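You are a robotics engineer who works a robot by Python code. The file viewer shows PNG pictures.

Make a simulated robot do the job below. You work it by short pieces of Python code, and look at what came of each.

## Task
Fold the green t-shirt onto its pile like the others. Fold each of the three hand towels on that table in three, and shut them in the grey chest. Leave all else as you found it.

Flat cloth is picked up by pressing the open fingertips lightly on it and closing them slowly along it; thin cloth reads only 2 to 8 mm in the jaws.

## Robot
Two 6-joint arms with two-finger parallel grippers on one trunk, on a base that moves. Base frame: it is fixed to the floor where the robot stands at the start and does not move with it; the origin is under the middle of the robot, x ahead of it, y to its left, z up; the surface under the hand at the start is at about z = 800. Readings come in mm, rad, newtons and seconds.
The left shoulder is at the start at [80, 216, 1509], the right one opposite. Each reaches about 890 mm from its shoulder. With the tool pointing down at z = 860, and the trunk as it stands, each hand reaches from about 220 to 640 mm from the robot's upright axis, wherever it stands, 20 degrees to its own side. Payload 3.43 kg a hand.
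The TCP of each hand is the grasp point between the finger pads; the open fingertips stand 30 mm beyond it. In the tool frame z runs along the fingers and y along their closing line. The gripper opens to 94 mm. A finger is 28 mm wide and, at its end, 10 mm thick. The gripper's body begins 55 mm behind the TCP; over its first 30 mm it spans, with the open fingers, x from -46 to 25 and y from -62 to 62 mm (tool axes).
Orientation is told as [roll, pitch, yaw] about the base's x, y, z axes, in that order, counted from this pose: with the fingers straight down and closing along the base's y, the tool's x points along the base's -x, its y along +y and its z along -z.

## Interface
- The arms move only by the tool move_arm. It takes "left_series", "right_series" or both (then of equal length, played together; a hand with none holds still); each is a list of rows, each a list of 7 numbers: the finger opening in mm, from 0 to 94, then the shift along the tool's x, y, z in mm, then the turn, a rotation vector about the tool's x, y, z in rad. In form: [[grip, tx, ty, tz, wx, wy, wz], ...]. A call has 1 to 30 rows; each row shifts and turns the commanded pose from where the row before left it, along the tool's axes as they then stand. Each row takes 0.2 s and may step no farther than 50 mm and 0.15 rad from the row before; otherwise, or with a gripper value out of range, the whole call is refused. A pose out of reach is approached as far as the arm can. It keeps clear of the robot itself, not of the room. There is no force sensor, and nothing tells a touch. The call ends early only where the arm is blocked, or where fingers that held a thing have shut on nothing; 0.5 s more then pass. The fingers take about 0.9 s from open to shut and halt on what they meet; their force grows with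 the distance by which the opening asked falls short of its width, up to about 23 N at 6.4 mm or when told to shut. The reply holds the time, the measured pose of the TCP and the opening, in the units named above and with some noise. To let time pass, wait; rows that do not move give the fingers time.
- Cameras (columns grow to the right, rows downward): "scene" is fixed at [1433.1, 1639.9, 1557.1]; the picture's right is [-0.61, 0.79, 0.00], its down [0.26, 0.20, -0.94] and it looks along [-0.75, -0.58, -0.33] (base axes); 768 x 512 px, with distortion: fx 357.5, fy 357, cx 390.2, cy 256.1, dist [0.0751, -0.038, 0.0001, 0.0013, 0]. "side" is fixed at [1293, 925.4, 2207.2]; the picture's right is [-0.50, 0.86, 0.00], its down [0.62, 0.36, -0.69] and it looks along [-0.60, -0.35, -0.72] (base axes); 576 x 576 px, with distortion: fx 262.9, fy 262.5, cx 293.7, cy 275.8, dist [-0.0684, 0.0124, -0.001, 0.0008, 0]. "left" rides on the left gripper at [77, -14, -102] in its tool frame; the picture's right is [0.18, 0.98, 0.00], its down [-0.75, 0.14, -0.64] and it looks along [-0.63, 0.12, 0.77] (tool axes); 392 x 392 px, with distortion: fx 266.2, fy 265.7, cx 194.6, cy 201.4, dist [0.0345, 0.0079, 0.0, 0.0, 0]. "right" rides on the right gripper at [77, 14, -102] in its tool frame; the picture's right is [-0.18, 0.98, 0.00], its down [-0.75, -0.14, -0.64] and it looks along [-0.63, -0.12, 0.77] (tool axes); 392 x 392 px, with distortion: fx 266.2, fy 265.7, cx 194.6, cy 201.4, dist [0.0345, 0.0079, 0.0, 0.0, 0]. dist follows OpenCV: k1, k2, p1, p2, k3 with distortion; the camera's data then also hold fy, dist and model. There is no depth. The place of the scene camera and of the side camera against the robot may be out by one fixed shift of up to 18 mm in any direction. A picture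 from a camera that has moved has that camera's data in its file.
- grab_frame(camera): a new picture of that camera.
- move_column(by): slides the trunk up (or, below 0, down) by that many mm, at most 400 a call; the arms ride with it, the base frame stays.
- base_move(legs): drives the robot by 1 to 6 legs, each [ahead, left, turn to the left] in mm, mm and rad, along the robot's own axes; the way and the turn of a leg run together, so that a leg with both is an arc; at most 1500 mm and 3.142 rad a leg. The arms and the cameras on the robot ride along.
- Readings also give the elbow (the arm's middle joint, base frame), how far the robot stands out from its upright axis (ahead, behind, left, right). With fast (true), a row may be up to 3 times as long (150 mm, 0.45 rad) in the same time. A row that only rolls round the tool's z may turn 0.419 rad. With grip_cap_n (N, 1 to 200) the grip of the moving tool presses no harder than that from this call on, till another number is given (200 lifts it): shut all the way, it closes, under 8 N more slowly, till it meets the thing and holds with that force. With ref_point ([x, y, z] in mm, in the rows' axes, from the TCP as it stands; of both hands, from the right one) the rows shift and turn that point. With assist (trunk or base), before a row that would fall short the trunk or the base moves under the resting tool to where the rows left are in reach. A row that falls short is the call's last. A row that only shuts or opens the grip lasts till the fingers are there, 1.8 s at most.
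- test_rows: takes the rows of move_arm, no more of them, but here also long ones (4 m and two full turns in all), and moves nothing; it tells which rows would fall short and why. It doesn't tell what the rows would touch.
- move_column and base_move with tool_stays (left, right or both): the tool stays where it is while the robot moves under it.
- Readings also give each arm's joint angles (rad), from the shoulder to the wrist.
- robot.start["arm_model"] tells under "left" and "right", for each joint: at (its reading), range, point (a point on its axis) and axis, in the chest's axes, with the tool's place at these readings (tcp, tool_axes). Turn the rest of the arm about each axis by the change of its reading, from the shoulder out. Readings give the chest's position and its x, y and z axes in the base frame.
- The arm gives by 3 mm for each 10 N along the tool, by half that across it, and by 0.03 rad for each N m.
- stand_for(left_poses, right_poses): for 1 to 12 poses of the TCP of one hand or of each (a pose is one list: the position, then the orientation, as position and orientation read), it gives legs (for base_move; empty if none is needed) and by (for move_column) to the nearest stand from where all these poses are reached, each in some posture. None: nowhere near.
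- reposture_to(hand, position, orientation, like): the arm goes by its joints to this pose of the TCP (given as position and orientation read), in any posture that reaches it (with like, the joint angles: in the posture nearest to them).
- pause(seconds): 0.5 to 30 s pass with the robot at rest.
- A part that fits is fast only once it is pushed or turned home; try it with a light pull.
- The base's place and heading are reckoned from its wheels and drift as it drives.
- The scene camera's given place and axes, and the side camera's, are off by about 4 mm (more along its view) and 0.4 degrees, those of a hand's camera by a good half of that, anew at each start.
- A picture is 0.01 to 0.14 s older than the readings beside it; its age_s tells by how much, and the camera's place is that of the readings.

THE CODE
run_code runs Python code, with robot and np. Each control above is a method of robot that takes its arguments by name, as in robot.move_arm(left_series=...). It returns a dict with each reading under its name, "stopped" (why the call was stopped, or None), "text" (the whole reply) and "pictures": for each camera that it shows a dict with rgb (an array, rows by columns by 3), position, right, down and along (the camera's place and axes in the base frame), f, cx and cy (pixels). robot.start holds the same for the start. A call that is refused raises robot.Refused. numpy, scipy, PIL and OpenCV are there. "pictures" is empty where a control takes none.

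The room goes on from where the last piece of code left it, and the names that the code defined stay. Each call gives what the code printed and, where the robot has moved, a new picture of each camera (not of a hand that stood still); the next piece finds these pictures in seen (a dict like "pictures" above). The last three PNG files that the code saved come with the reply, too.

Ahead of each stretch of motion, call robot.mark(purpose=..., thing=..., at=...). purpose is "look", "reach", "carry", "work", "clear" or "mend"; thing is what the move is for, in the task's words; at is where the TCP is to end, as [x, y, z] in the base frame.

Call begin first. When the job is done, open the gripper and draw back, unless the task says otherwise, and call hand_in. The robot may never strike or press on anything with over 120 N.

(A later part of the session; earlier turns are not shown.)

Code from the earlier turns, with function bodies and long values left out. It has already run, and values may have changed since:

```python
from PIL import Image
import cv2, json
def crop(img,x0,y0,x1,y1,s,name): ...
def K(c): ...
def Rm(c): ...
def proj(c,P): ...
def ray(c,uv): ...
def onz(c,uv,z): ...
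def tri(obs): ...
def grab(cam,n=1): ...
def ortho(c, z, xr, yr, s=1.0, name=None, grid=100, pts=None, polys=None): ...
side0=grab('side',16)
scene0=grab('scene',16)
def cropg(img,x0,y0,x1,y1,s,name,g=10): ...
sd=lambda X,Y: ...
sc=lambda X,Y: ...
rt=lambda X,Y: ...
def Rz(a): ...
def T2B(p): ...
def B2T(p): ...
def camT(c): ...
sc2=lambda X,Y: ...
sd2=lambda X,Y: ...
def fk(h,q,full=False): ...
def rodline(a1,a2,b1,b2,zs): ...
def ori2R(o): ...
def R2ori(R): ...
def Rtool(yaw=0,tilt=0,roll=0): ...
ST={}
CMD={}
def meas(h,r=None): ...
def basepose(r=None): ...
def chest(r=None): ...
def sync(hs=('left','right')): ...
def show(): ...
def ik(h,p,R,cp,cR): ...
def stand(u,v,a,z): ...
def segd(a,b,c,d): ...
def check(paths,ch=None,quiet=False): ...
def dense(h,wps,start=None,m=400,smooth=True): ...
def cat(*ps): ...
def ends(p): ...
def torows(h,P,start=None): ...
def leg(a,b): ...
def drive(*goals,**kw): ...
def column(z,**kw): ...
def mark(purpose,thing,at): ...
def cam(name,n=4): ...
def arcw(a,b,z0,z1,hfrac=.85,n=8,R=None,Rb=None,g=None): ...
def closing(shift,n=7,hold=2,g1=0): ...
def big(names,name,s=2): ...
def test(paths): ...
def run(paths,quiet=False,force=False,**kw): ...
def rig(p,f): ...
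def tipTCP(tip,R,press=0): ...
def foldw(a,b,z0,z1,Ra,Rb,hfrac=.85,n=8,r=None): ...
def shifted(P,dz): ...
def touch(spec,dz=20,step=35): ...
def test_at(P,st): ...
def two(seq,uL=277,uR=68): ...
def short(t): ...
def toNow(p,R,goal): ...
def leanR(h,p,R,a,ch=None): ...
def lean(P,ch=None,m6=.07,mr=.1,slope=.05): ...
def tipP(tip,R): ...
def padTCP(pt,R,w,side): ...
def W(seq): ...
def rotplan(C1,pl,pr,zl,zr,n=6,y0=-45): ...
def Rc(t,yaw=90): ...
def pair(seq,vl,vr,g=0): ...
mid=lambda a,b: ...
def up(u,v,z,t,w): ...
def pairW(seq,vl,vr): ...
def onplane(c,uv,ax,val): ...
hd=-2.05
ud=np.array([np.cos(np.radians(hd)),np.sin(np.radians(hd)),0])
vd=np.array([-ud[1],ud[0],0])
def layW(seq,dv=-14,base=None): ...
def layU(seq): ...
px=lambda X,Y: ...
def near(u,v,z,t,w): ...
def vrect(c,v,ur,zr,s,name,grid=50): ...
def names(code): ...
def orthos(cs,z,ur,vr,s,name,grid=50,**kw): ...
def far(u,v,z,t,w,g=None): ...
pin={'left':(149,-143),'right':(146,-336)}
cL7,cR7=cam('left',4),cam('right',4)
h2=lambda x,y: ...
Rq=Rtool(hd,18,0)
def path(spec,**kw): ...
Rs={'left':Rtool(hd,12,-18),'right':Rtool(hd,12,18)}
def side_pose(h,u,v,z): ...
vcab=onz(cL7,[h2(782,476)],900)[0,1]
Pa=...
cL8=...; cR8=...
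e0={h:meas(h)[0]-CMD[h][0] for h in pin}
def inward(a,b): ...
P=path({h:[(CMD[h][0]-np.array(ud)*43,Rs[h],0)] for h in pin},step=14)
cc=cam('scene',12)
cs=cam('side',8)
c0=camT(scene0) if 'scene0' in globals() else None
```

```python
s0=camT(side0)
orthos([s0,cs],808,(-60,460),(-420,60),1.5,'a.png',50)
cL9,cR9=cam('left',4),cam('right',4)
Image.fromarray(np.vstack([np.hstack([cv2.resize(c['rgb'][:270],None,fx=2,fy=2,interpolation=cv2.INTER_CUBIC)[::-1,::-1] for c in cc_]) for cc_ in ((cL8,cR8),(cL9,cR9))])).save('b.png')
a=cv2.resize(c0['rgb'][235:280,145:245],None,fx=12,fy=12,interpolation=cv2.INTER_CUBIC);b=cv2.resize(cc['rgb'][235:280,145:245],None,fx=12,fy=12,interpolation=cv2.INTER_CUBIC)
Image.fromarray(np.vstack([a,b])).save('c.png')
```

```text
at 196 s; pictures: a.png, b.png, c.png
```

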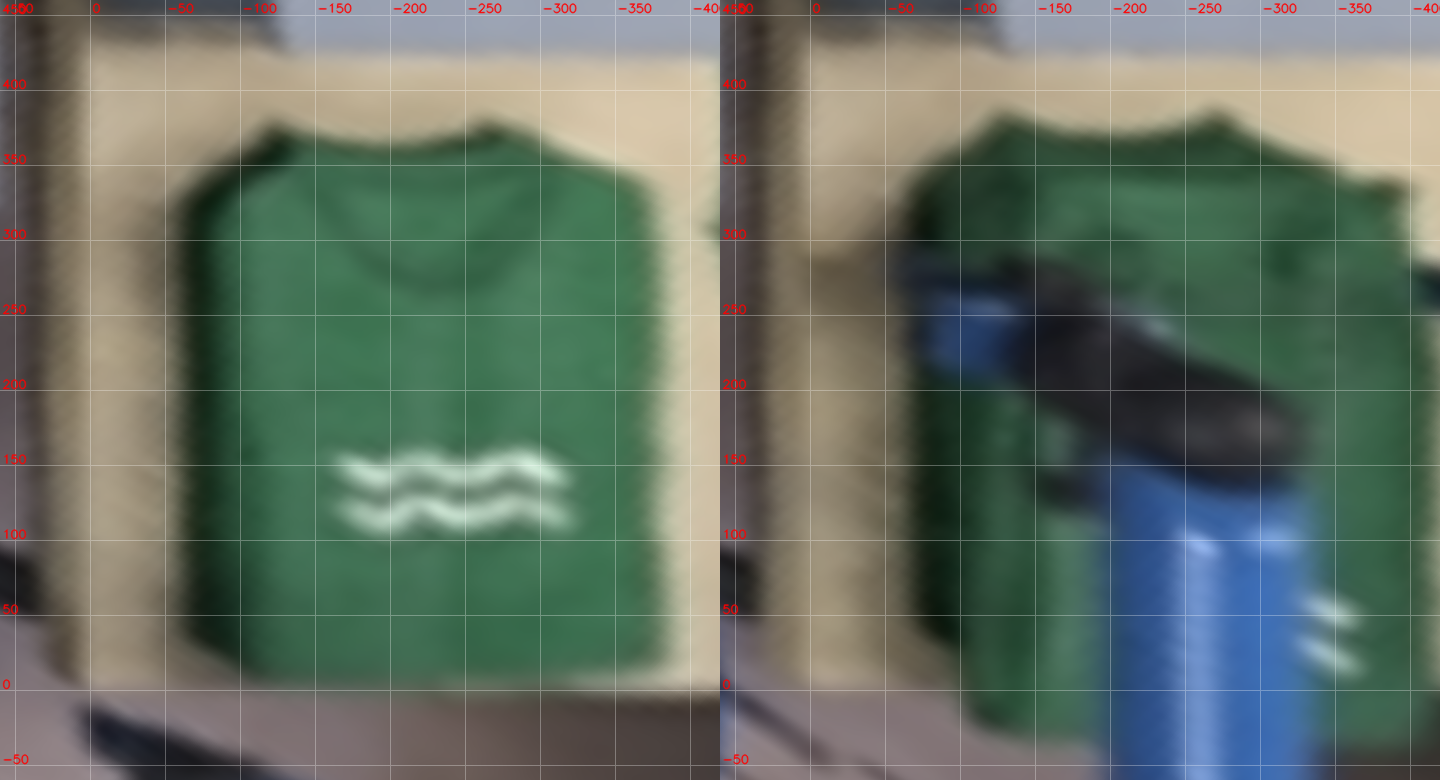

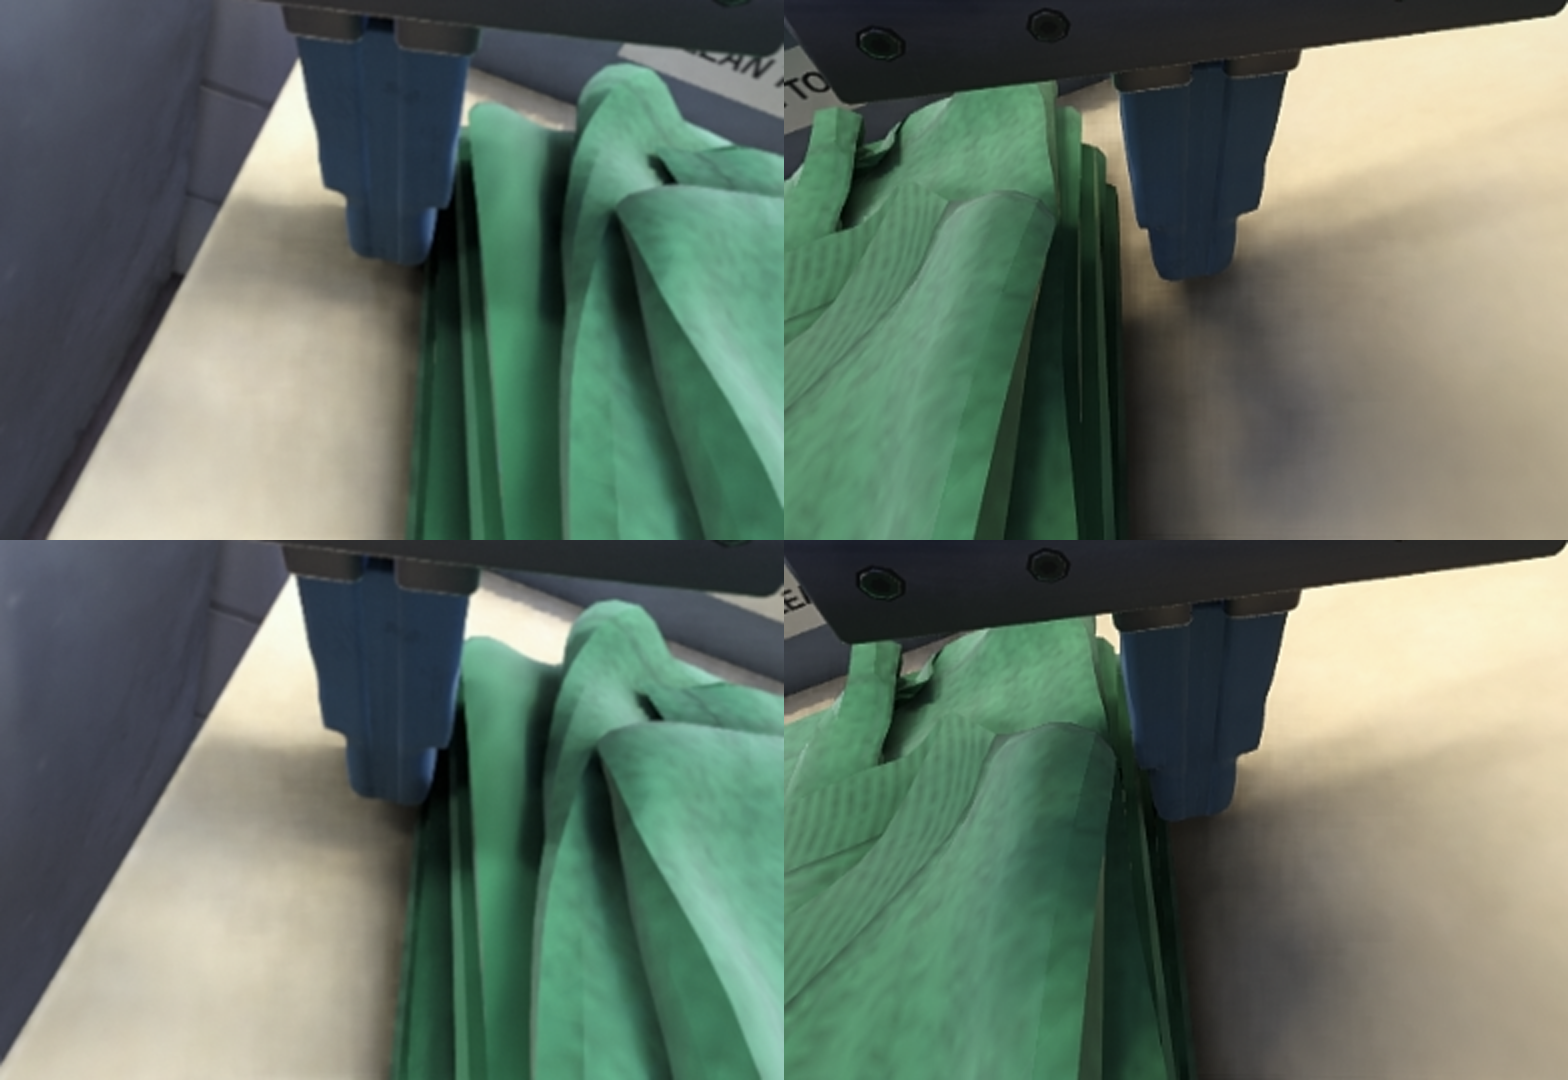

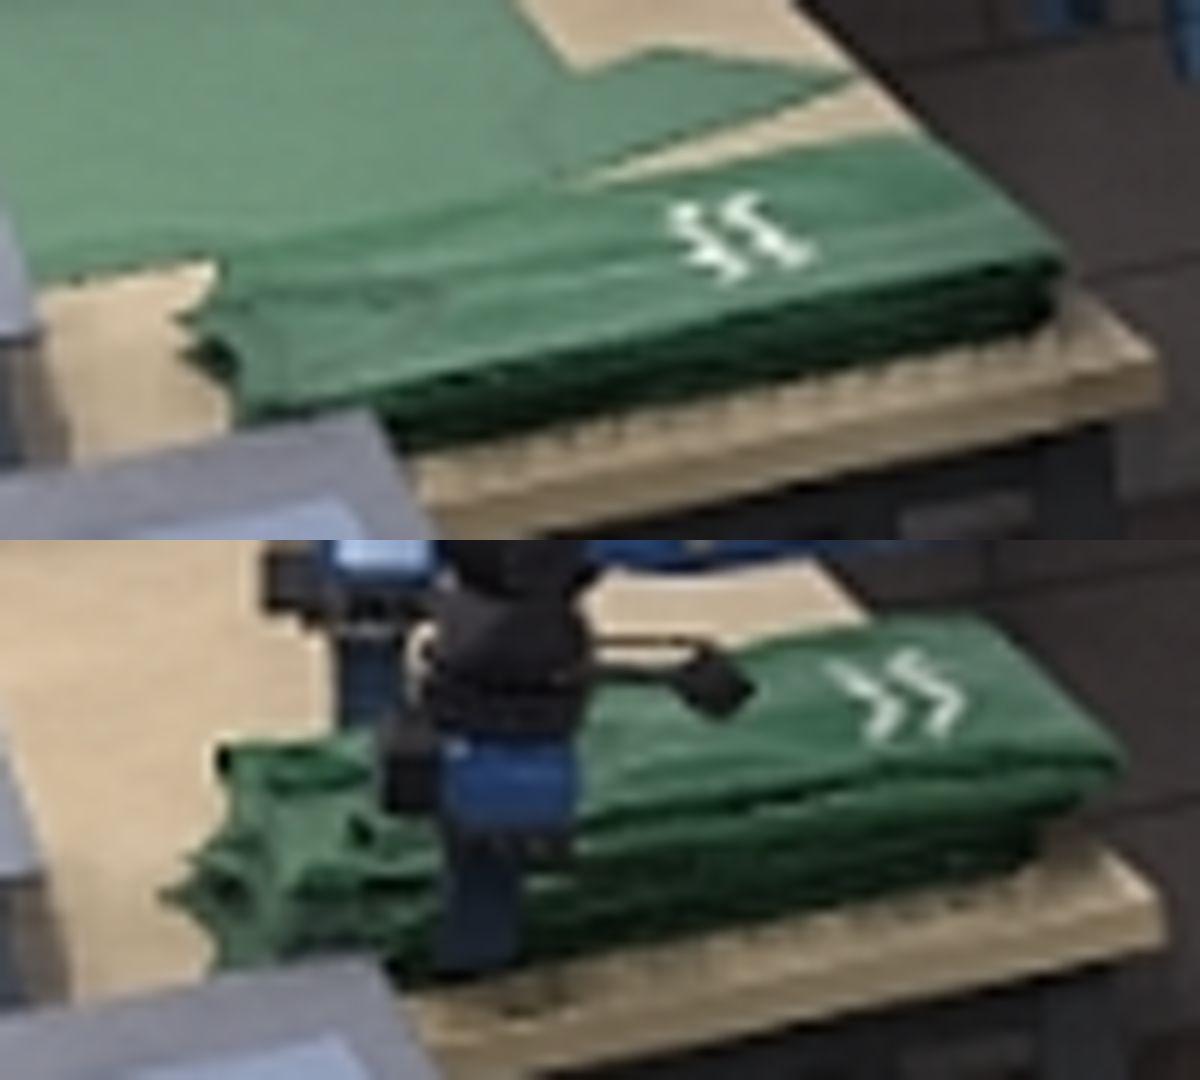

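```python
Rp=Rtool(90+hd,0,0)
def nearp(u,v,z,w,g=None,t=0):
    R=Rtool(90+hd,0,-t); return (padTCP((u,v,z),R,w,+1),R,w if g is None else g)
sh={'left':(289,-140),'right':(273,-357)}
sg={'left':1,'right':-1}
Pa=path({h:[(CMD[h][0]+[0,10*sg[h],2],Rs[h],0),(CMD[h][0]+[0,14*sg[h],45],Rs[h],10),(nearp(u,v+25*sg[h],898,40)[0],Rtool(45,3,-3*sg[h]),30),nearp(u,v,888,40)] for h,(u,v) in sh.items()},step=28)
Pz=path({h:[nearp(u,v,849.5,40),nearp(u+60,v,860,8)] for h,(u,v) in sh.items()},starts=ends(Pa))
print(short(test(cat(Pa,Pz))),check(cat(Pa,Pz),quiet=True),len(Pa['left']))
mark('reach','green t-shirt',Pa['left'][-1][0]); run(Pa)
cLa,cRa=cam('left',4),cam('right',4)
orthos([cLa,cRa],856,(160,420),(-400,-80),2.2,'a.png',25)
big(['left','right'],'c.png')
```

```text
ok {'left': 0.25, 'right': 0.21, 'gap': np.float64(142.1845774791287)} 16
t 199.3 stopped None base [-263.1 -208.8] -2.5 chest z 1420.2
  left [ 309.7 -140.3  917.1] rpy [ 0.  0. 88.] w 39.9 err [ 0.7  0.4 -0.9] q [-0.25, 0.42, 0.0, 1.32, 0.0, -1.74, 1.83]
  right [ 292.5 -358.2  917.6] rpy [ 0.3  0.2 88. ] w 40.3 err [-0.4 -0.5 -0.4] q [-0.19, 0.39, 0.0, 1.38, -0.0, -1.77, -1.4]
at 199 s; pictures: scene, right, left, side, a.png, c.png
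```

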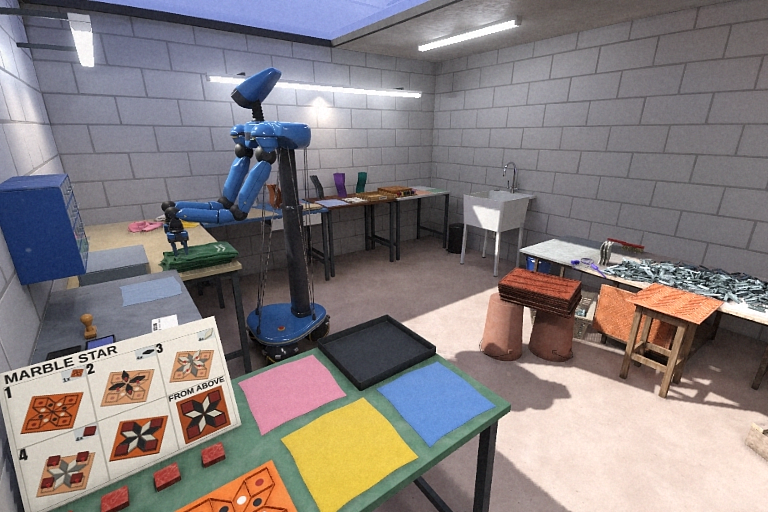

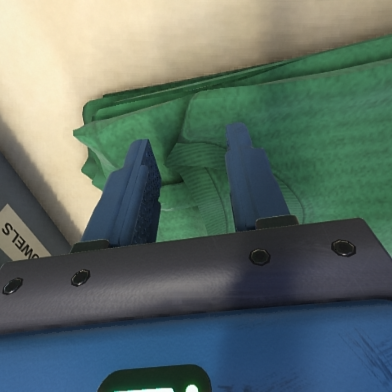

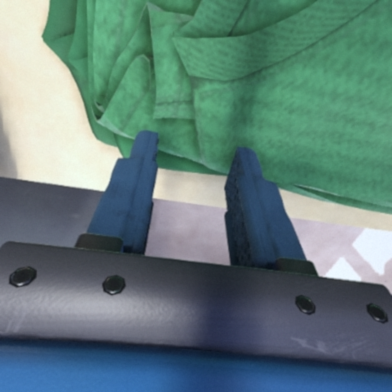

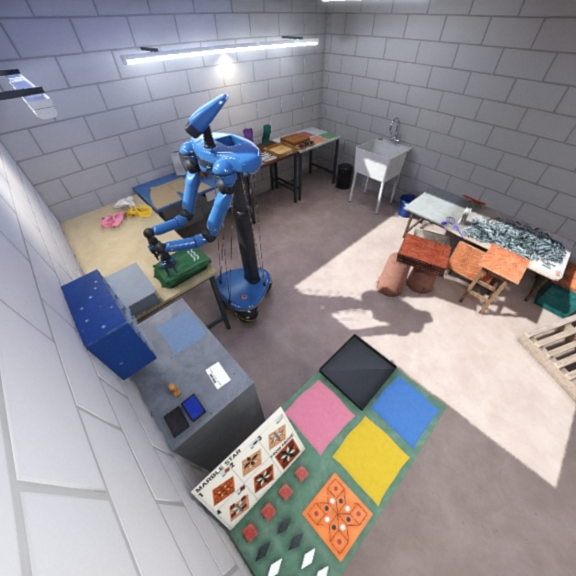

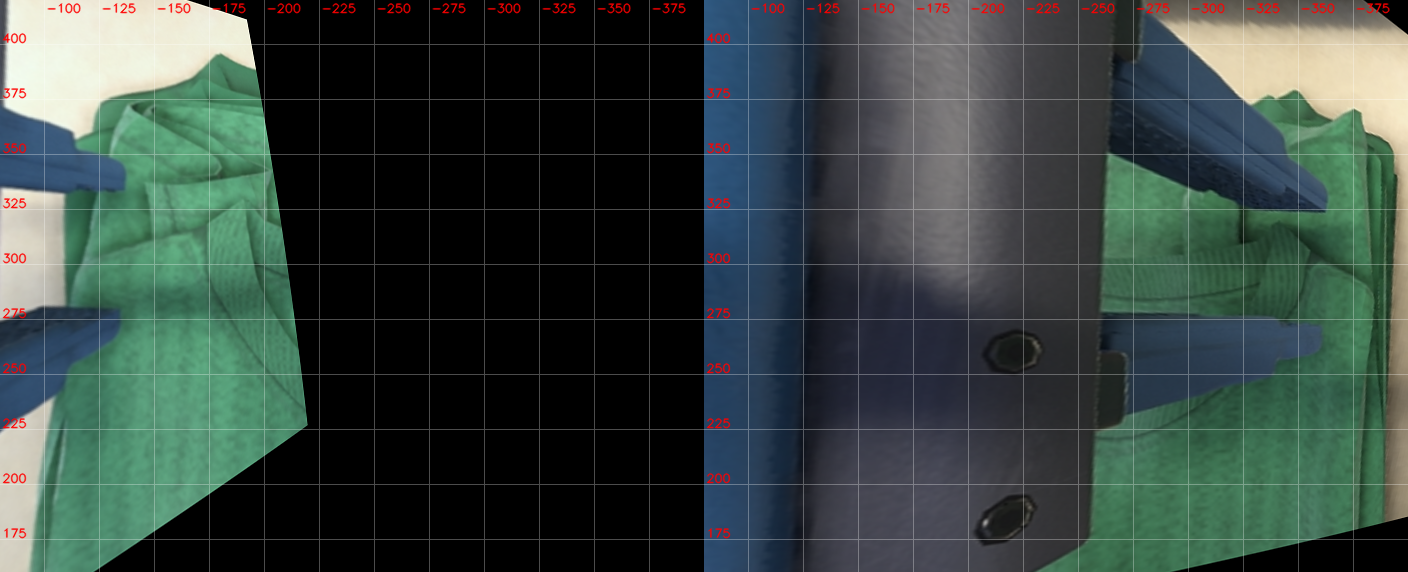

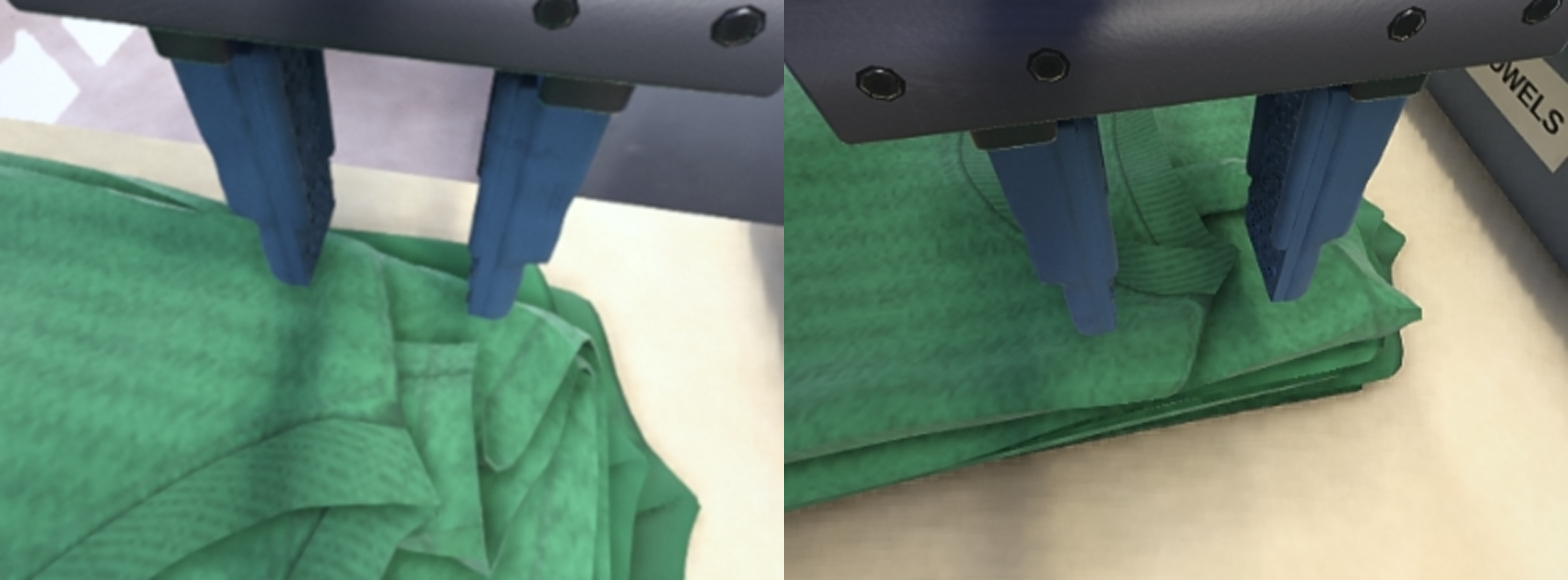

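```python
sh={'left':(283,-134),'right':(272,-366)}
Pa=path({h:[nearp(u,v,868,36),nearp(u,v,849.5,36)] for h,(u,v) in sh.items()},step=13)
n=6; Pb={h:[] for h in sh}
for h,(u,v) in sh.items():
    for i in range(1,n+3):
        g=36*(1-min(i/n,1)); wm=max(36*(1-np.clip((i-.5)/n,0,1)),6)
        Pb[h].append(nearp(u,v,849.5,wm,g))
mark('work','green t-shirt',Pb['left'][-1][0]+[50,0,8])
run(Pa); run(Pb)
big(['left','right'],'c.png')
```

```text
t 201.2 stopped None base [-263.1 -208.8] -2.5 chest z 1420.2
  left [ 301.7 -134.6  879.5] rpy [ 0.3 -0.1 87.9] w 36.3 err [0.7 0.1 0. ] q [-0.24, 0.4, 0.0, 1.24, 0.0, -1.64, 1.82]
  right [ 289.6 -367.1  879.3] rpy [ 0.3  0.1 87.9] w 35.3 err [-0.4 -0.5 -0.2] q [-0.17, 0.37, 0.0, 1.28, -0.0, -1.66, -1.41]
t 202.9 stopped None base [-263.1 -208.8] -2.5 chest z 1420.2
  left [ 286.9 -134.5  879.9] rpy [ 0.   0.  87.9] w 2.3 err [ 0.9 -0.4  0.4] q [-0.25, 0.35, 0.0, 1.31, 0.0, -1.66, 1.83]
  right [ 275.7 -366.6  879.6] rpy [ 0.2 -0.1 87.9] w 5.9 err [ 0.7 -0.5  0.1] q [-0.17, 0.33, 0.0, 1.35, 0.0, -1.68, -1.41]
at 203 s; pictures: scene, right, left, side, c.png
```

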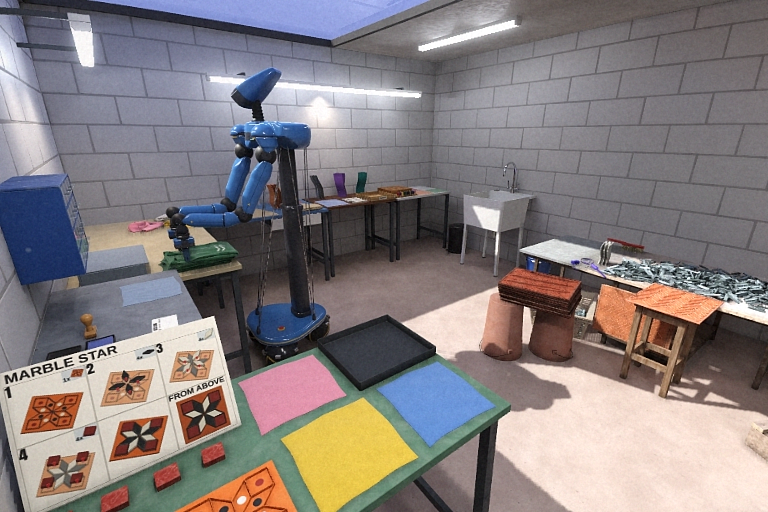

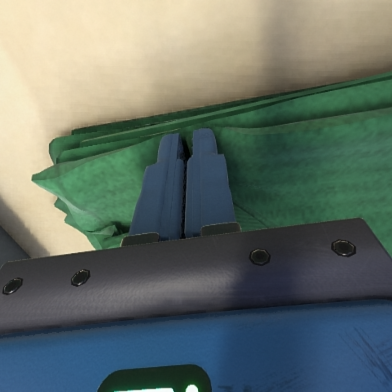

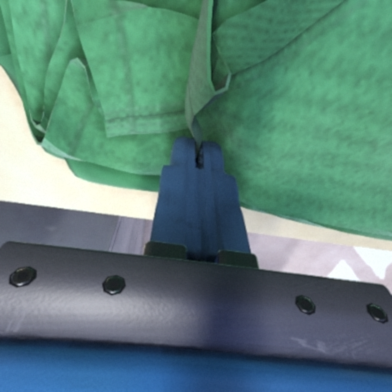

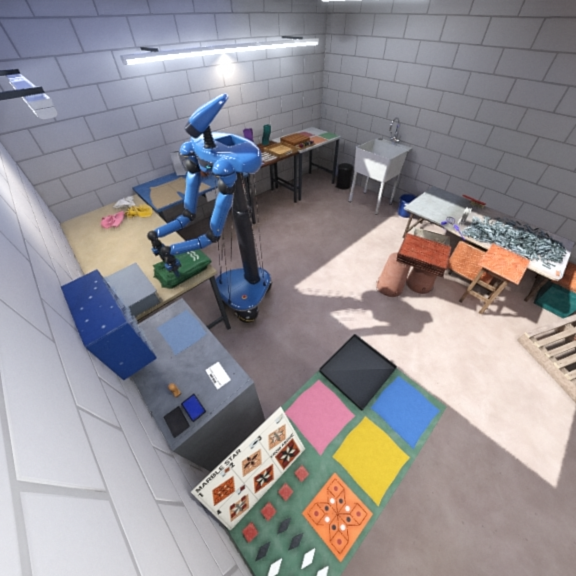

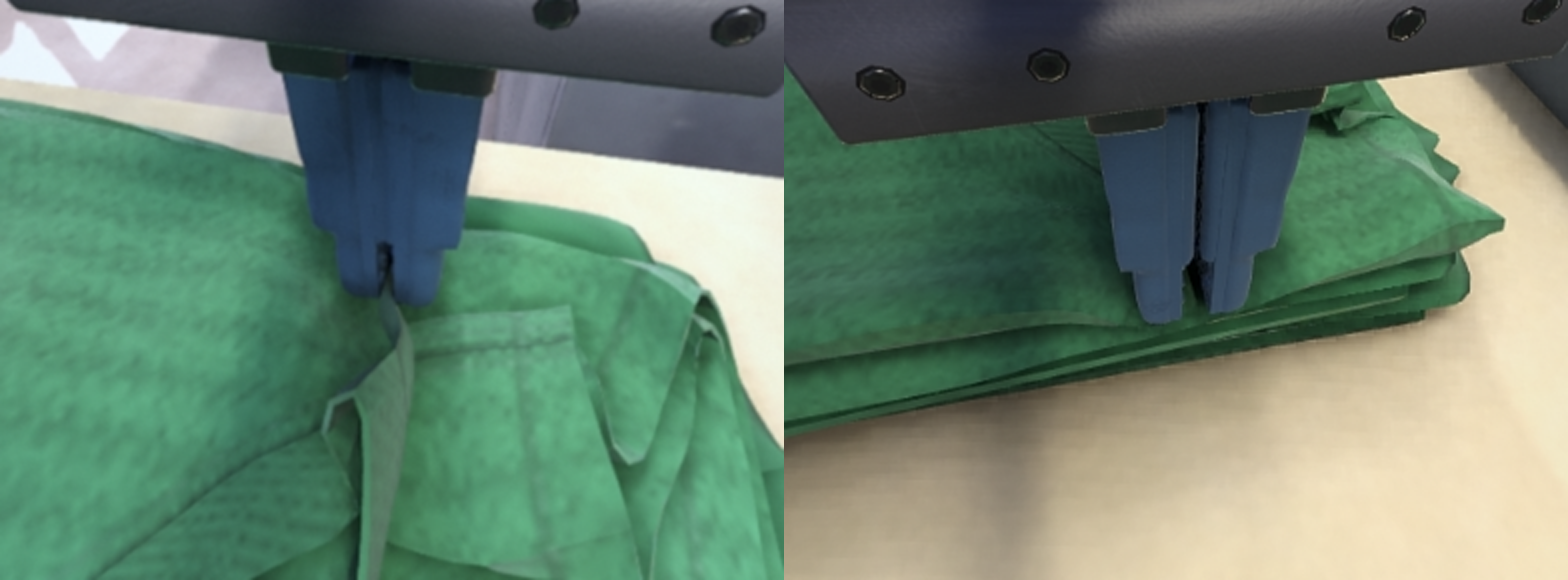

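```python
cc_b=cam('scene',12)
P=path({'left':[nearp(285,-134,863,6,0),nearp(309,-131,868,6,0)],'right':[nearp(274,-366,863,6,0),nearp(302,-361,868,6,0)]},step=13)
run(P)
cc=cam('scene',12)
vrect(cc_b,-75,(-50,550),(780,950),2.2,'b.png'); a=np.array(Image.open('b.png')); vrect(cc,-75,(-50,550),(780,950),2.2,'b.png'); Image.fromarray(np.vstack([a,np.array(Image.open('b.png'))])).save('b.png')
big(['left','right'],'c.png')
```

```text
t 204.4 stopped None base [-263.1 -208.8] -2.5 chest z 1420.2
  left [ 312.6 -131.2  897.7] rpy [ 0.2  0.  87.9] w 2.3 err [ 0.6 -0.1 -0.3] q [-0.23, 0.43, 0.0, 1.25, 0.0, -1.68, 1.81]
  right [ 304.9 -361.5  897.8] rpy [ 0.4 -0.1 87.9] w 2.6 err [-0.1 -0.4 -0.2] q [-0.18, 0.42, 0.0, 1.26, 0.0, -1.69, -1.4]
at 204 s; pictures: scene, right, left, side, b.png, c.png
```

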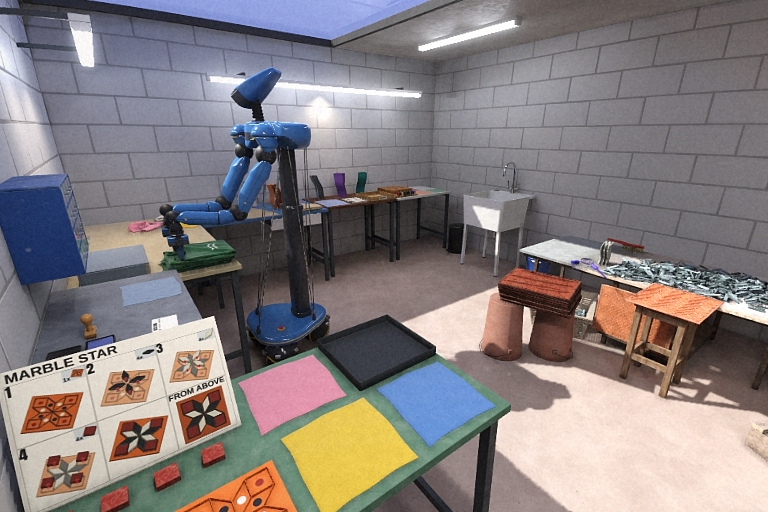

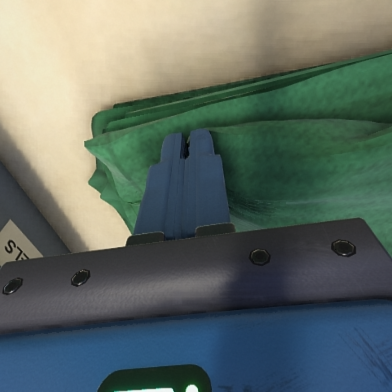

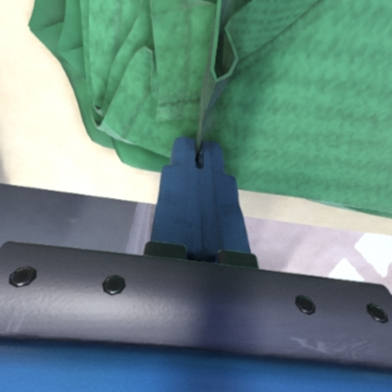

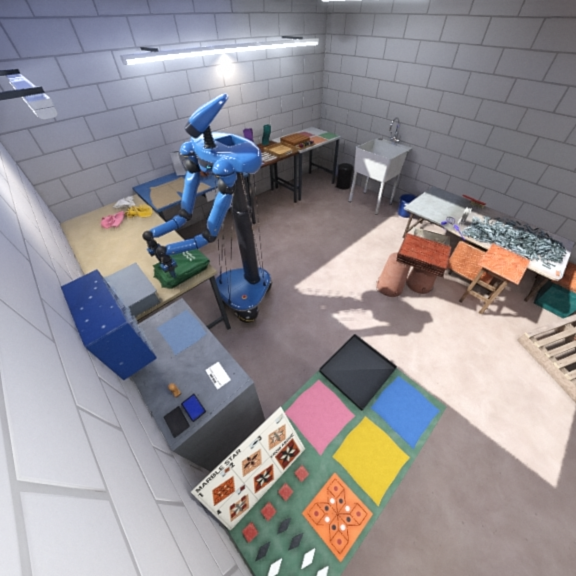

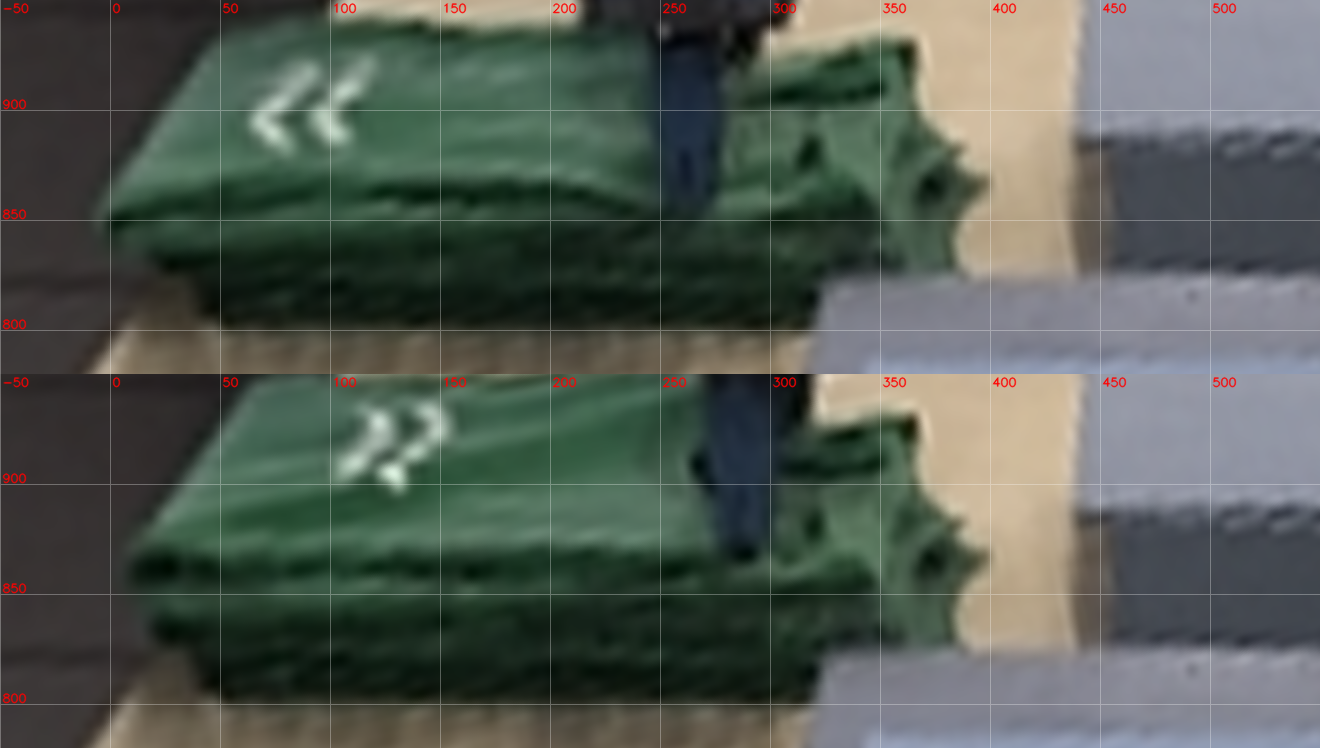

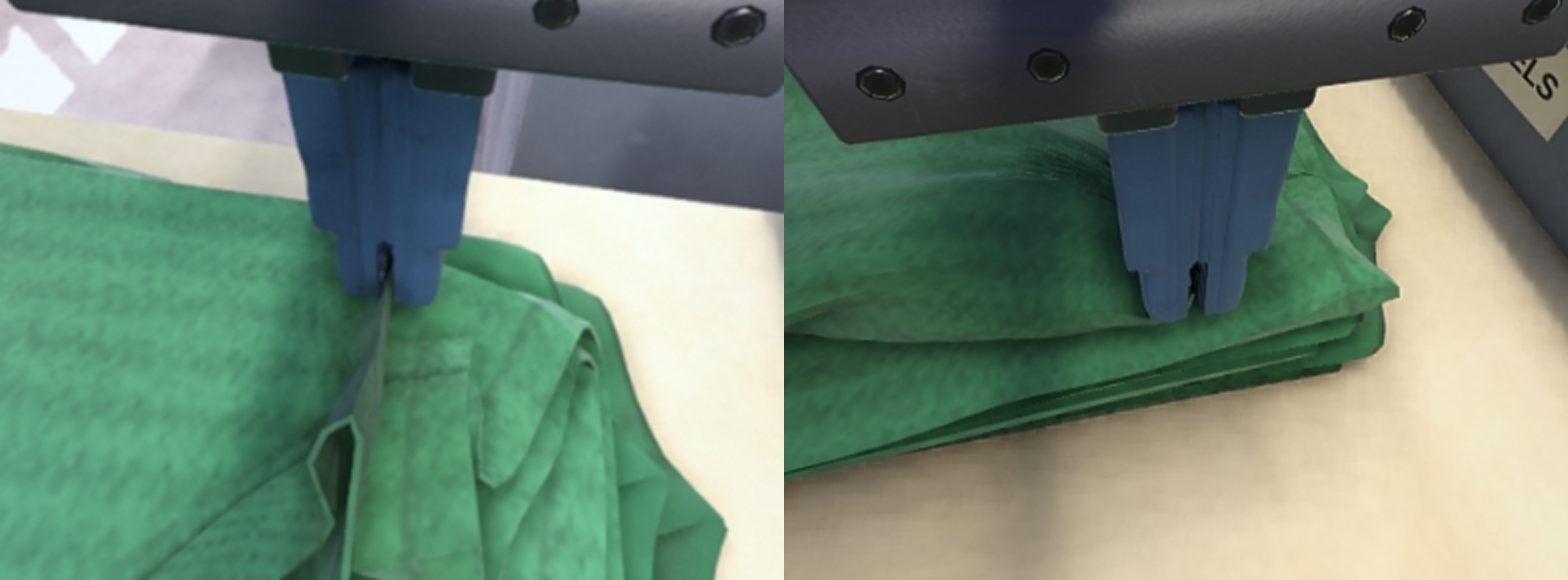

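```python
fin={'left':(338,-130),'right':(333,-358)}
P=path({h:[nearp(u-8,v,868,6,0),nearp(u,v,857,6,0,t=-8)] for h,(u,v) in fin.items()},step=13)
Po={h:[nearp(u,v,857,w,g,t=-8) for w,g in((8,16),(20,30),(30,30))] for h,(u,v) in fin.items()}
Pu=path({h:[nearp(u+8,v,864,30,t=-6),nearp(u+14,v,900,30,t=0)] for h,(u,v) in fin.items()},starts=ends(Po),step=18)
print(short(test(cat(P,Po,Pu))),check(cat(P,Po,Pu),quiet=True))
run(P,quiet=True); mark('clear','green t-shirt',Pu['left'][-1][0]); run(cat(Po,Pu))
cc=cam('scene',12); vrect(cc,-75,(-50,550),(780,950),2.2,'b.png')
cLb,cRb=cam('left',4),cam('right',4)
orthos([cLb,cRb],856,(200,460),(-400,-80),2.2,'a.png',25)
big(['left','right'],'c.png')
```

```text
ok {'left': 0.21, 'right': 0.19, 'gap': np.float64(151.4121316941667)}
t 209.1 stopped None base [-263.1 -208.8] -2.5 chest z 1420.2
  left [ 367.5 -130.6  929.3] rpy [-0.1  0.  87.9] w 30.4 err [ 0.5 -0.1 -0.7] q [-0.2, 0.6, 0.0, 1.06, 0.0, -1.66, 1.78]
  right [ 361.9 -359.7  929.5] rpy [ 0.3  0.  87.9] w 29.7 err [-0.1 -1.1 -0.5] q [-0.17, 0.61, 0.0, 1.04, 0.0, -1.66, -1.42]
at 209 s; pictures: scene, right, left, side, b.png, a.png, c.png
```

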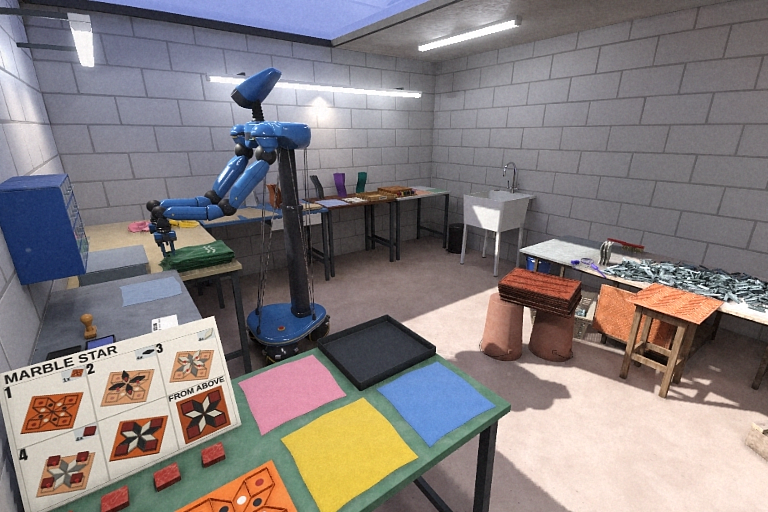

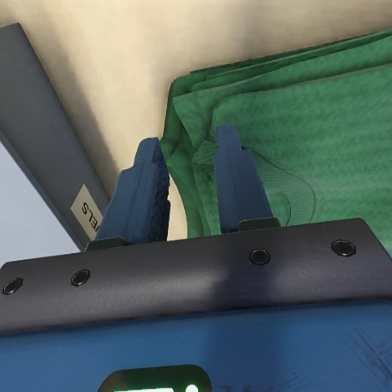

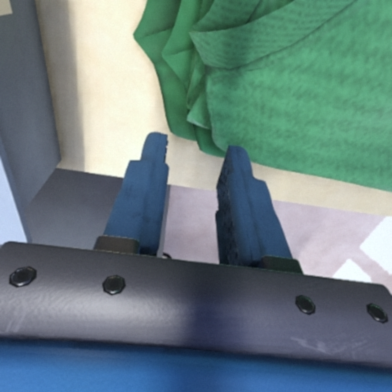

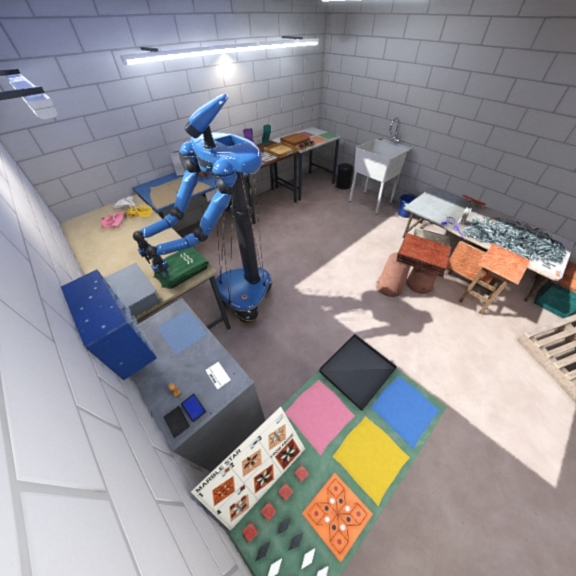

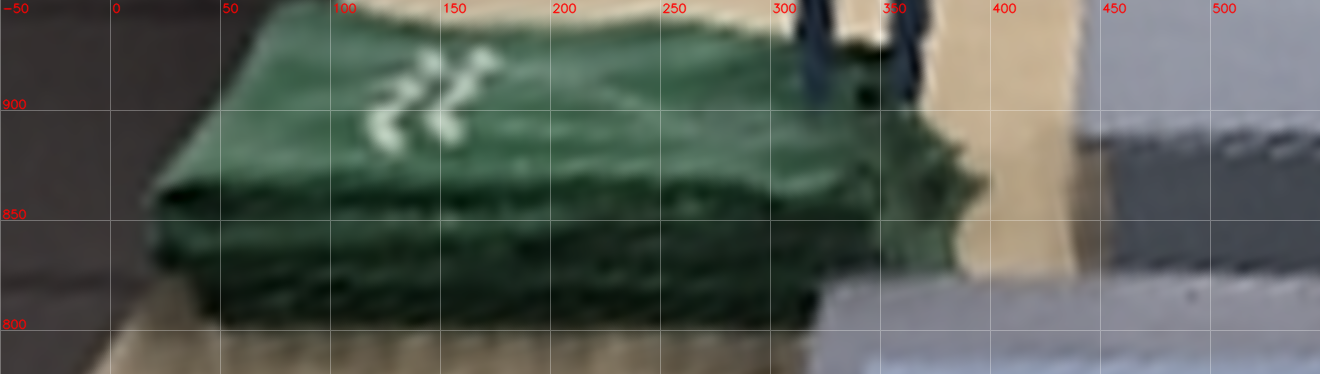

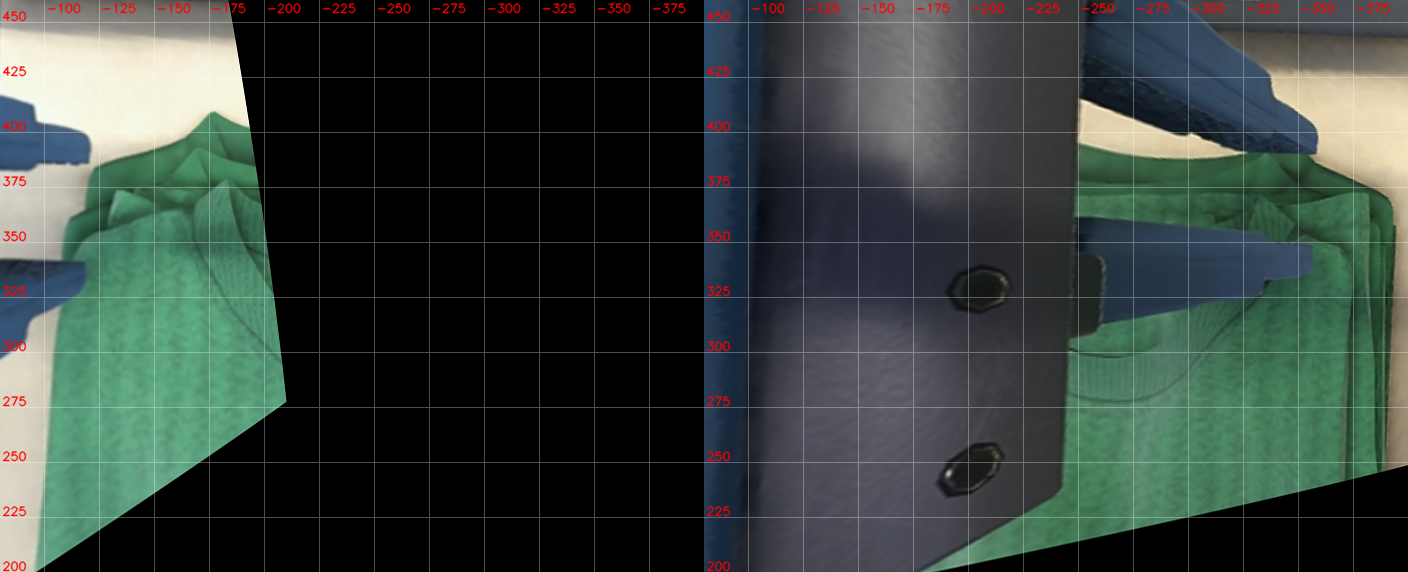

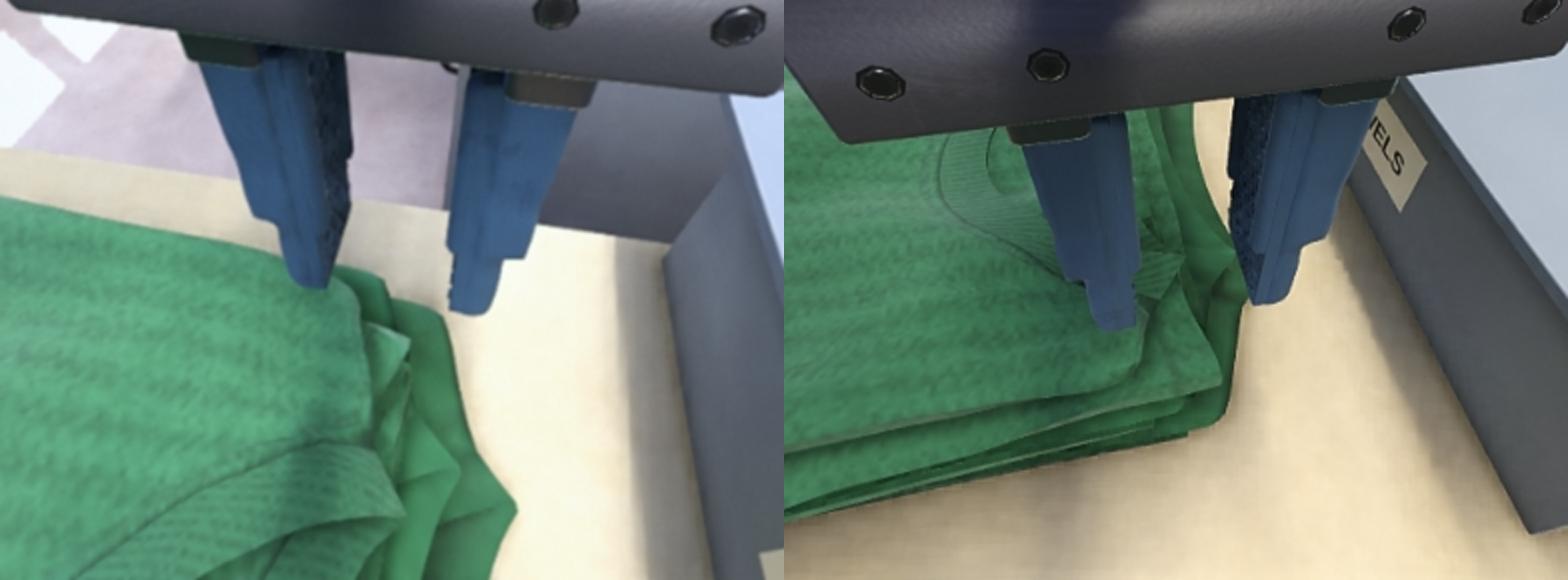

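```python
pt={'left':(76,-133),'right':(72,-347)}
Rp5=Rtool(90+hd,0,-5)
Pa=path({h:[(tipTCP((200,v,915),Rp5),Rp5,30),(tipTCP((u+8,v,905),Rp5),Rp5,30),(tipTCP((u,v,872),Rp),Rp,30)] for h,(u,v) in pt.items()},step=45)
Pb=path({h:[(tipTCP((u,v,851.5),Rp),Rp,30)] for h,(u,v) in pt.items()},step=9,starts=ends(Pa))
Rp9=Rtool(90+hd,0,-14)
Pc=path({h:[(tipTCP((u+3,v,880),Rp),Rp,30),(tipTCP((u+40,v,935),Rp9),Rp9,30)] for h,(u,v) in pt.items()},step=30,starts=ends(Pb))
print(short(test(cat(Pa,Pb,Pc))),check(cat(Pa,Pb,Pc),quiet=True))
mark('work','green t-shirt',Pb['left'][-1][0]); run(cat(Pa,Pb))
mark('clear','green t-shirt',Pc['left'][-1][0]); run(Pc)
cc=cam('scene',12); vrect(cc,-75,(-50,550),(780,980),2.2,'b.png')
cs=cam('side',8); ortho(cs,850,(-100,600),(-600,100),1.2,'a.png',50)
big(['left','right'],'c.png')
print('chest back',onplane(cc,[(78.5,277),(79.3,285),(145,263),(147,272)],1,-21).round(0))
print({k:v for k,v in ST['r'].items() if k not in('pictures','text')})
```

```text
ok {'left': 0.11, 'right': 0.12, 'gap': np.float64(137.04809093678807)}
t 212.4 stopped None base [-263.1 -208.8] -2.5 chest z 1420.2
  left [  75.9 -133.4  882.1] rpy [-0.1  0.  88. ] w 30.4 err [-0.1 -0.4  0.6] q [-0.46, -0.2, 0.0, 1.98, 0.0, -1.78, 2.04]
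  right [  71.4 -348.1  883. ] rpy [-0.1  0.1 87.8] w 29.7 err [-0.6 -1.1  1.5] q [-0.34, -0.22, 0.0, 2.0, -0.0, -1.78, -1.24]
t 213.9 stopped None base [-263.1 -208.8] -2.5 chest z 1420.2
  left [ 109.8 -133.8  964.1] rpy [-13.9   0.   87.9] w 30.4 err [ 1.1 -1.  -0. ] q [-0.49, -0.19, 0.0, 2.22, -0.12, -1.81, 2.03]
  right [ 104.7 -347.6  964.3] rpy [-13.9  -0.1  87.9] w 29.7 err [-0.1 -0.9  0.2] q [-0.36, -0.22, 0.0, 2.24, -0.08, -1.79, -1.25]
chest back [[715. -21. 890.]
 [720. -21. 850.]
 [454. -21. 902.]
 [455. -21. 852.]]
{'stopped': None, 'time': 213.9, 'left_position': [441.5, -450.5, 964.1], 'left_orientation': [-0.243, 0.0, 1.26], 'left_grip_width': 30.4, 'left_joint angles': [-0.487, -0.192, 0.0, 2.217, -0.119, -1.808, 2.028], 'left_elbow': [185.0, -217.0, 1058.0], 'right_position': [378.7, -655.0, 964.3], 'right_orientation': [-0.243, -0.002, 1.26], 'right_grip_width': 29.7, 'right_joint angles': [-0.361, -0.218, 0.0, 2.241, -0.084, -1.792, -1.248], 'right_elbow': [30.0, -652.0, 1059.0], "left joints allow a turn about the tool's z of": [4.887, -0.873], "right joints allow a turn about the tool's z of": [4.189, -1.745], 'trunk travel left (down, up)': [-752.0, 88.0], 'robot x, y, heading': [62.2, -421.8, -0.317], 'stands out': [410.0, 340.0, 380.0, 370.0], 'chest position': [64.9, -420.8, 1420.2], 'chest axes': [[0.949, -0.3152, -0.0004], [0.3152, 0.949, 0.0001], [0.0003, -0.0002, 1.0]]}
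at 214 s; pictures: scene, right, left, side, b.png, a.png, c.png
```

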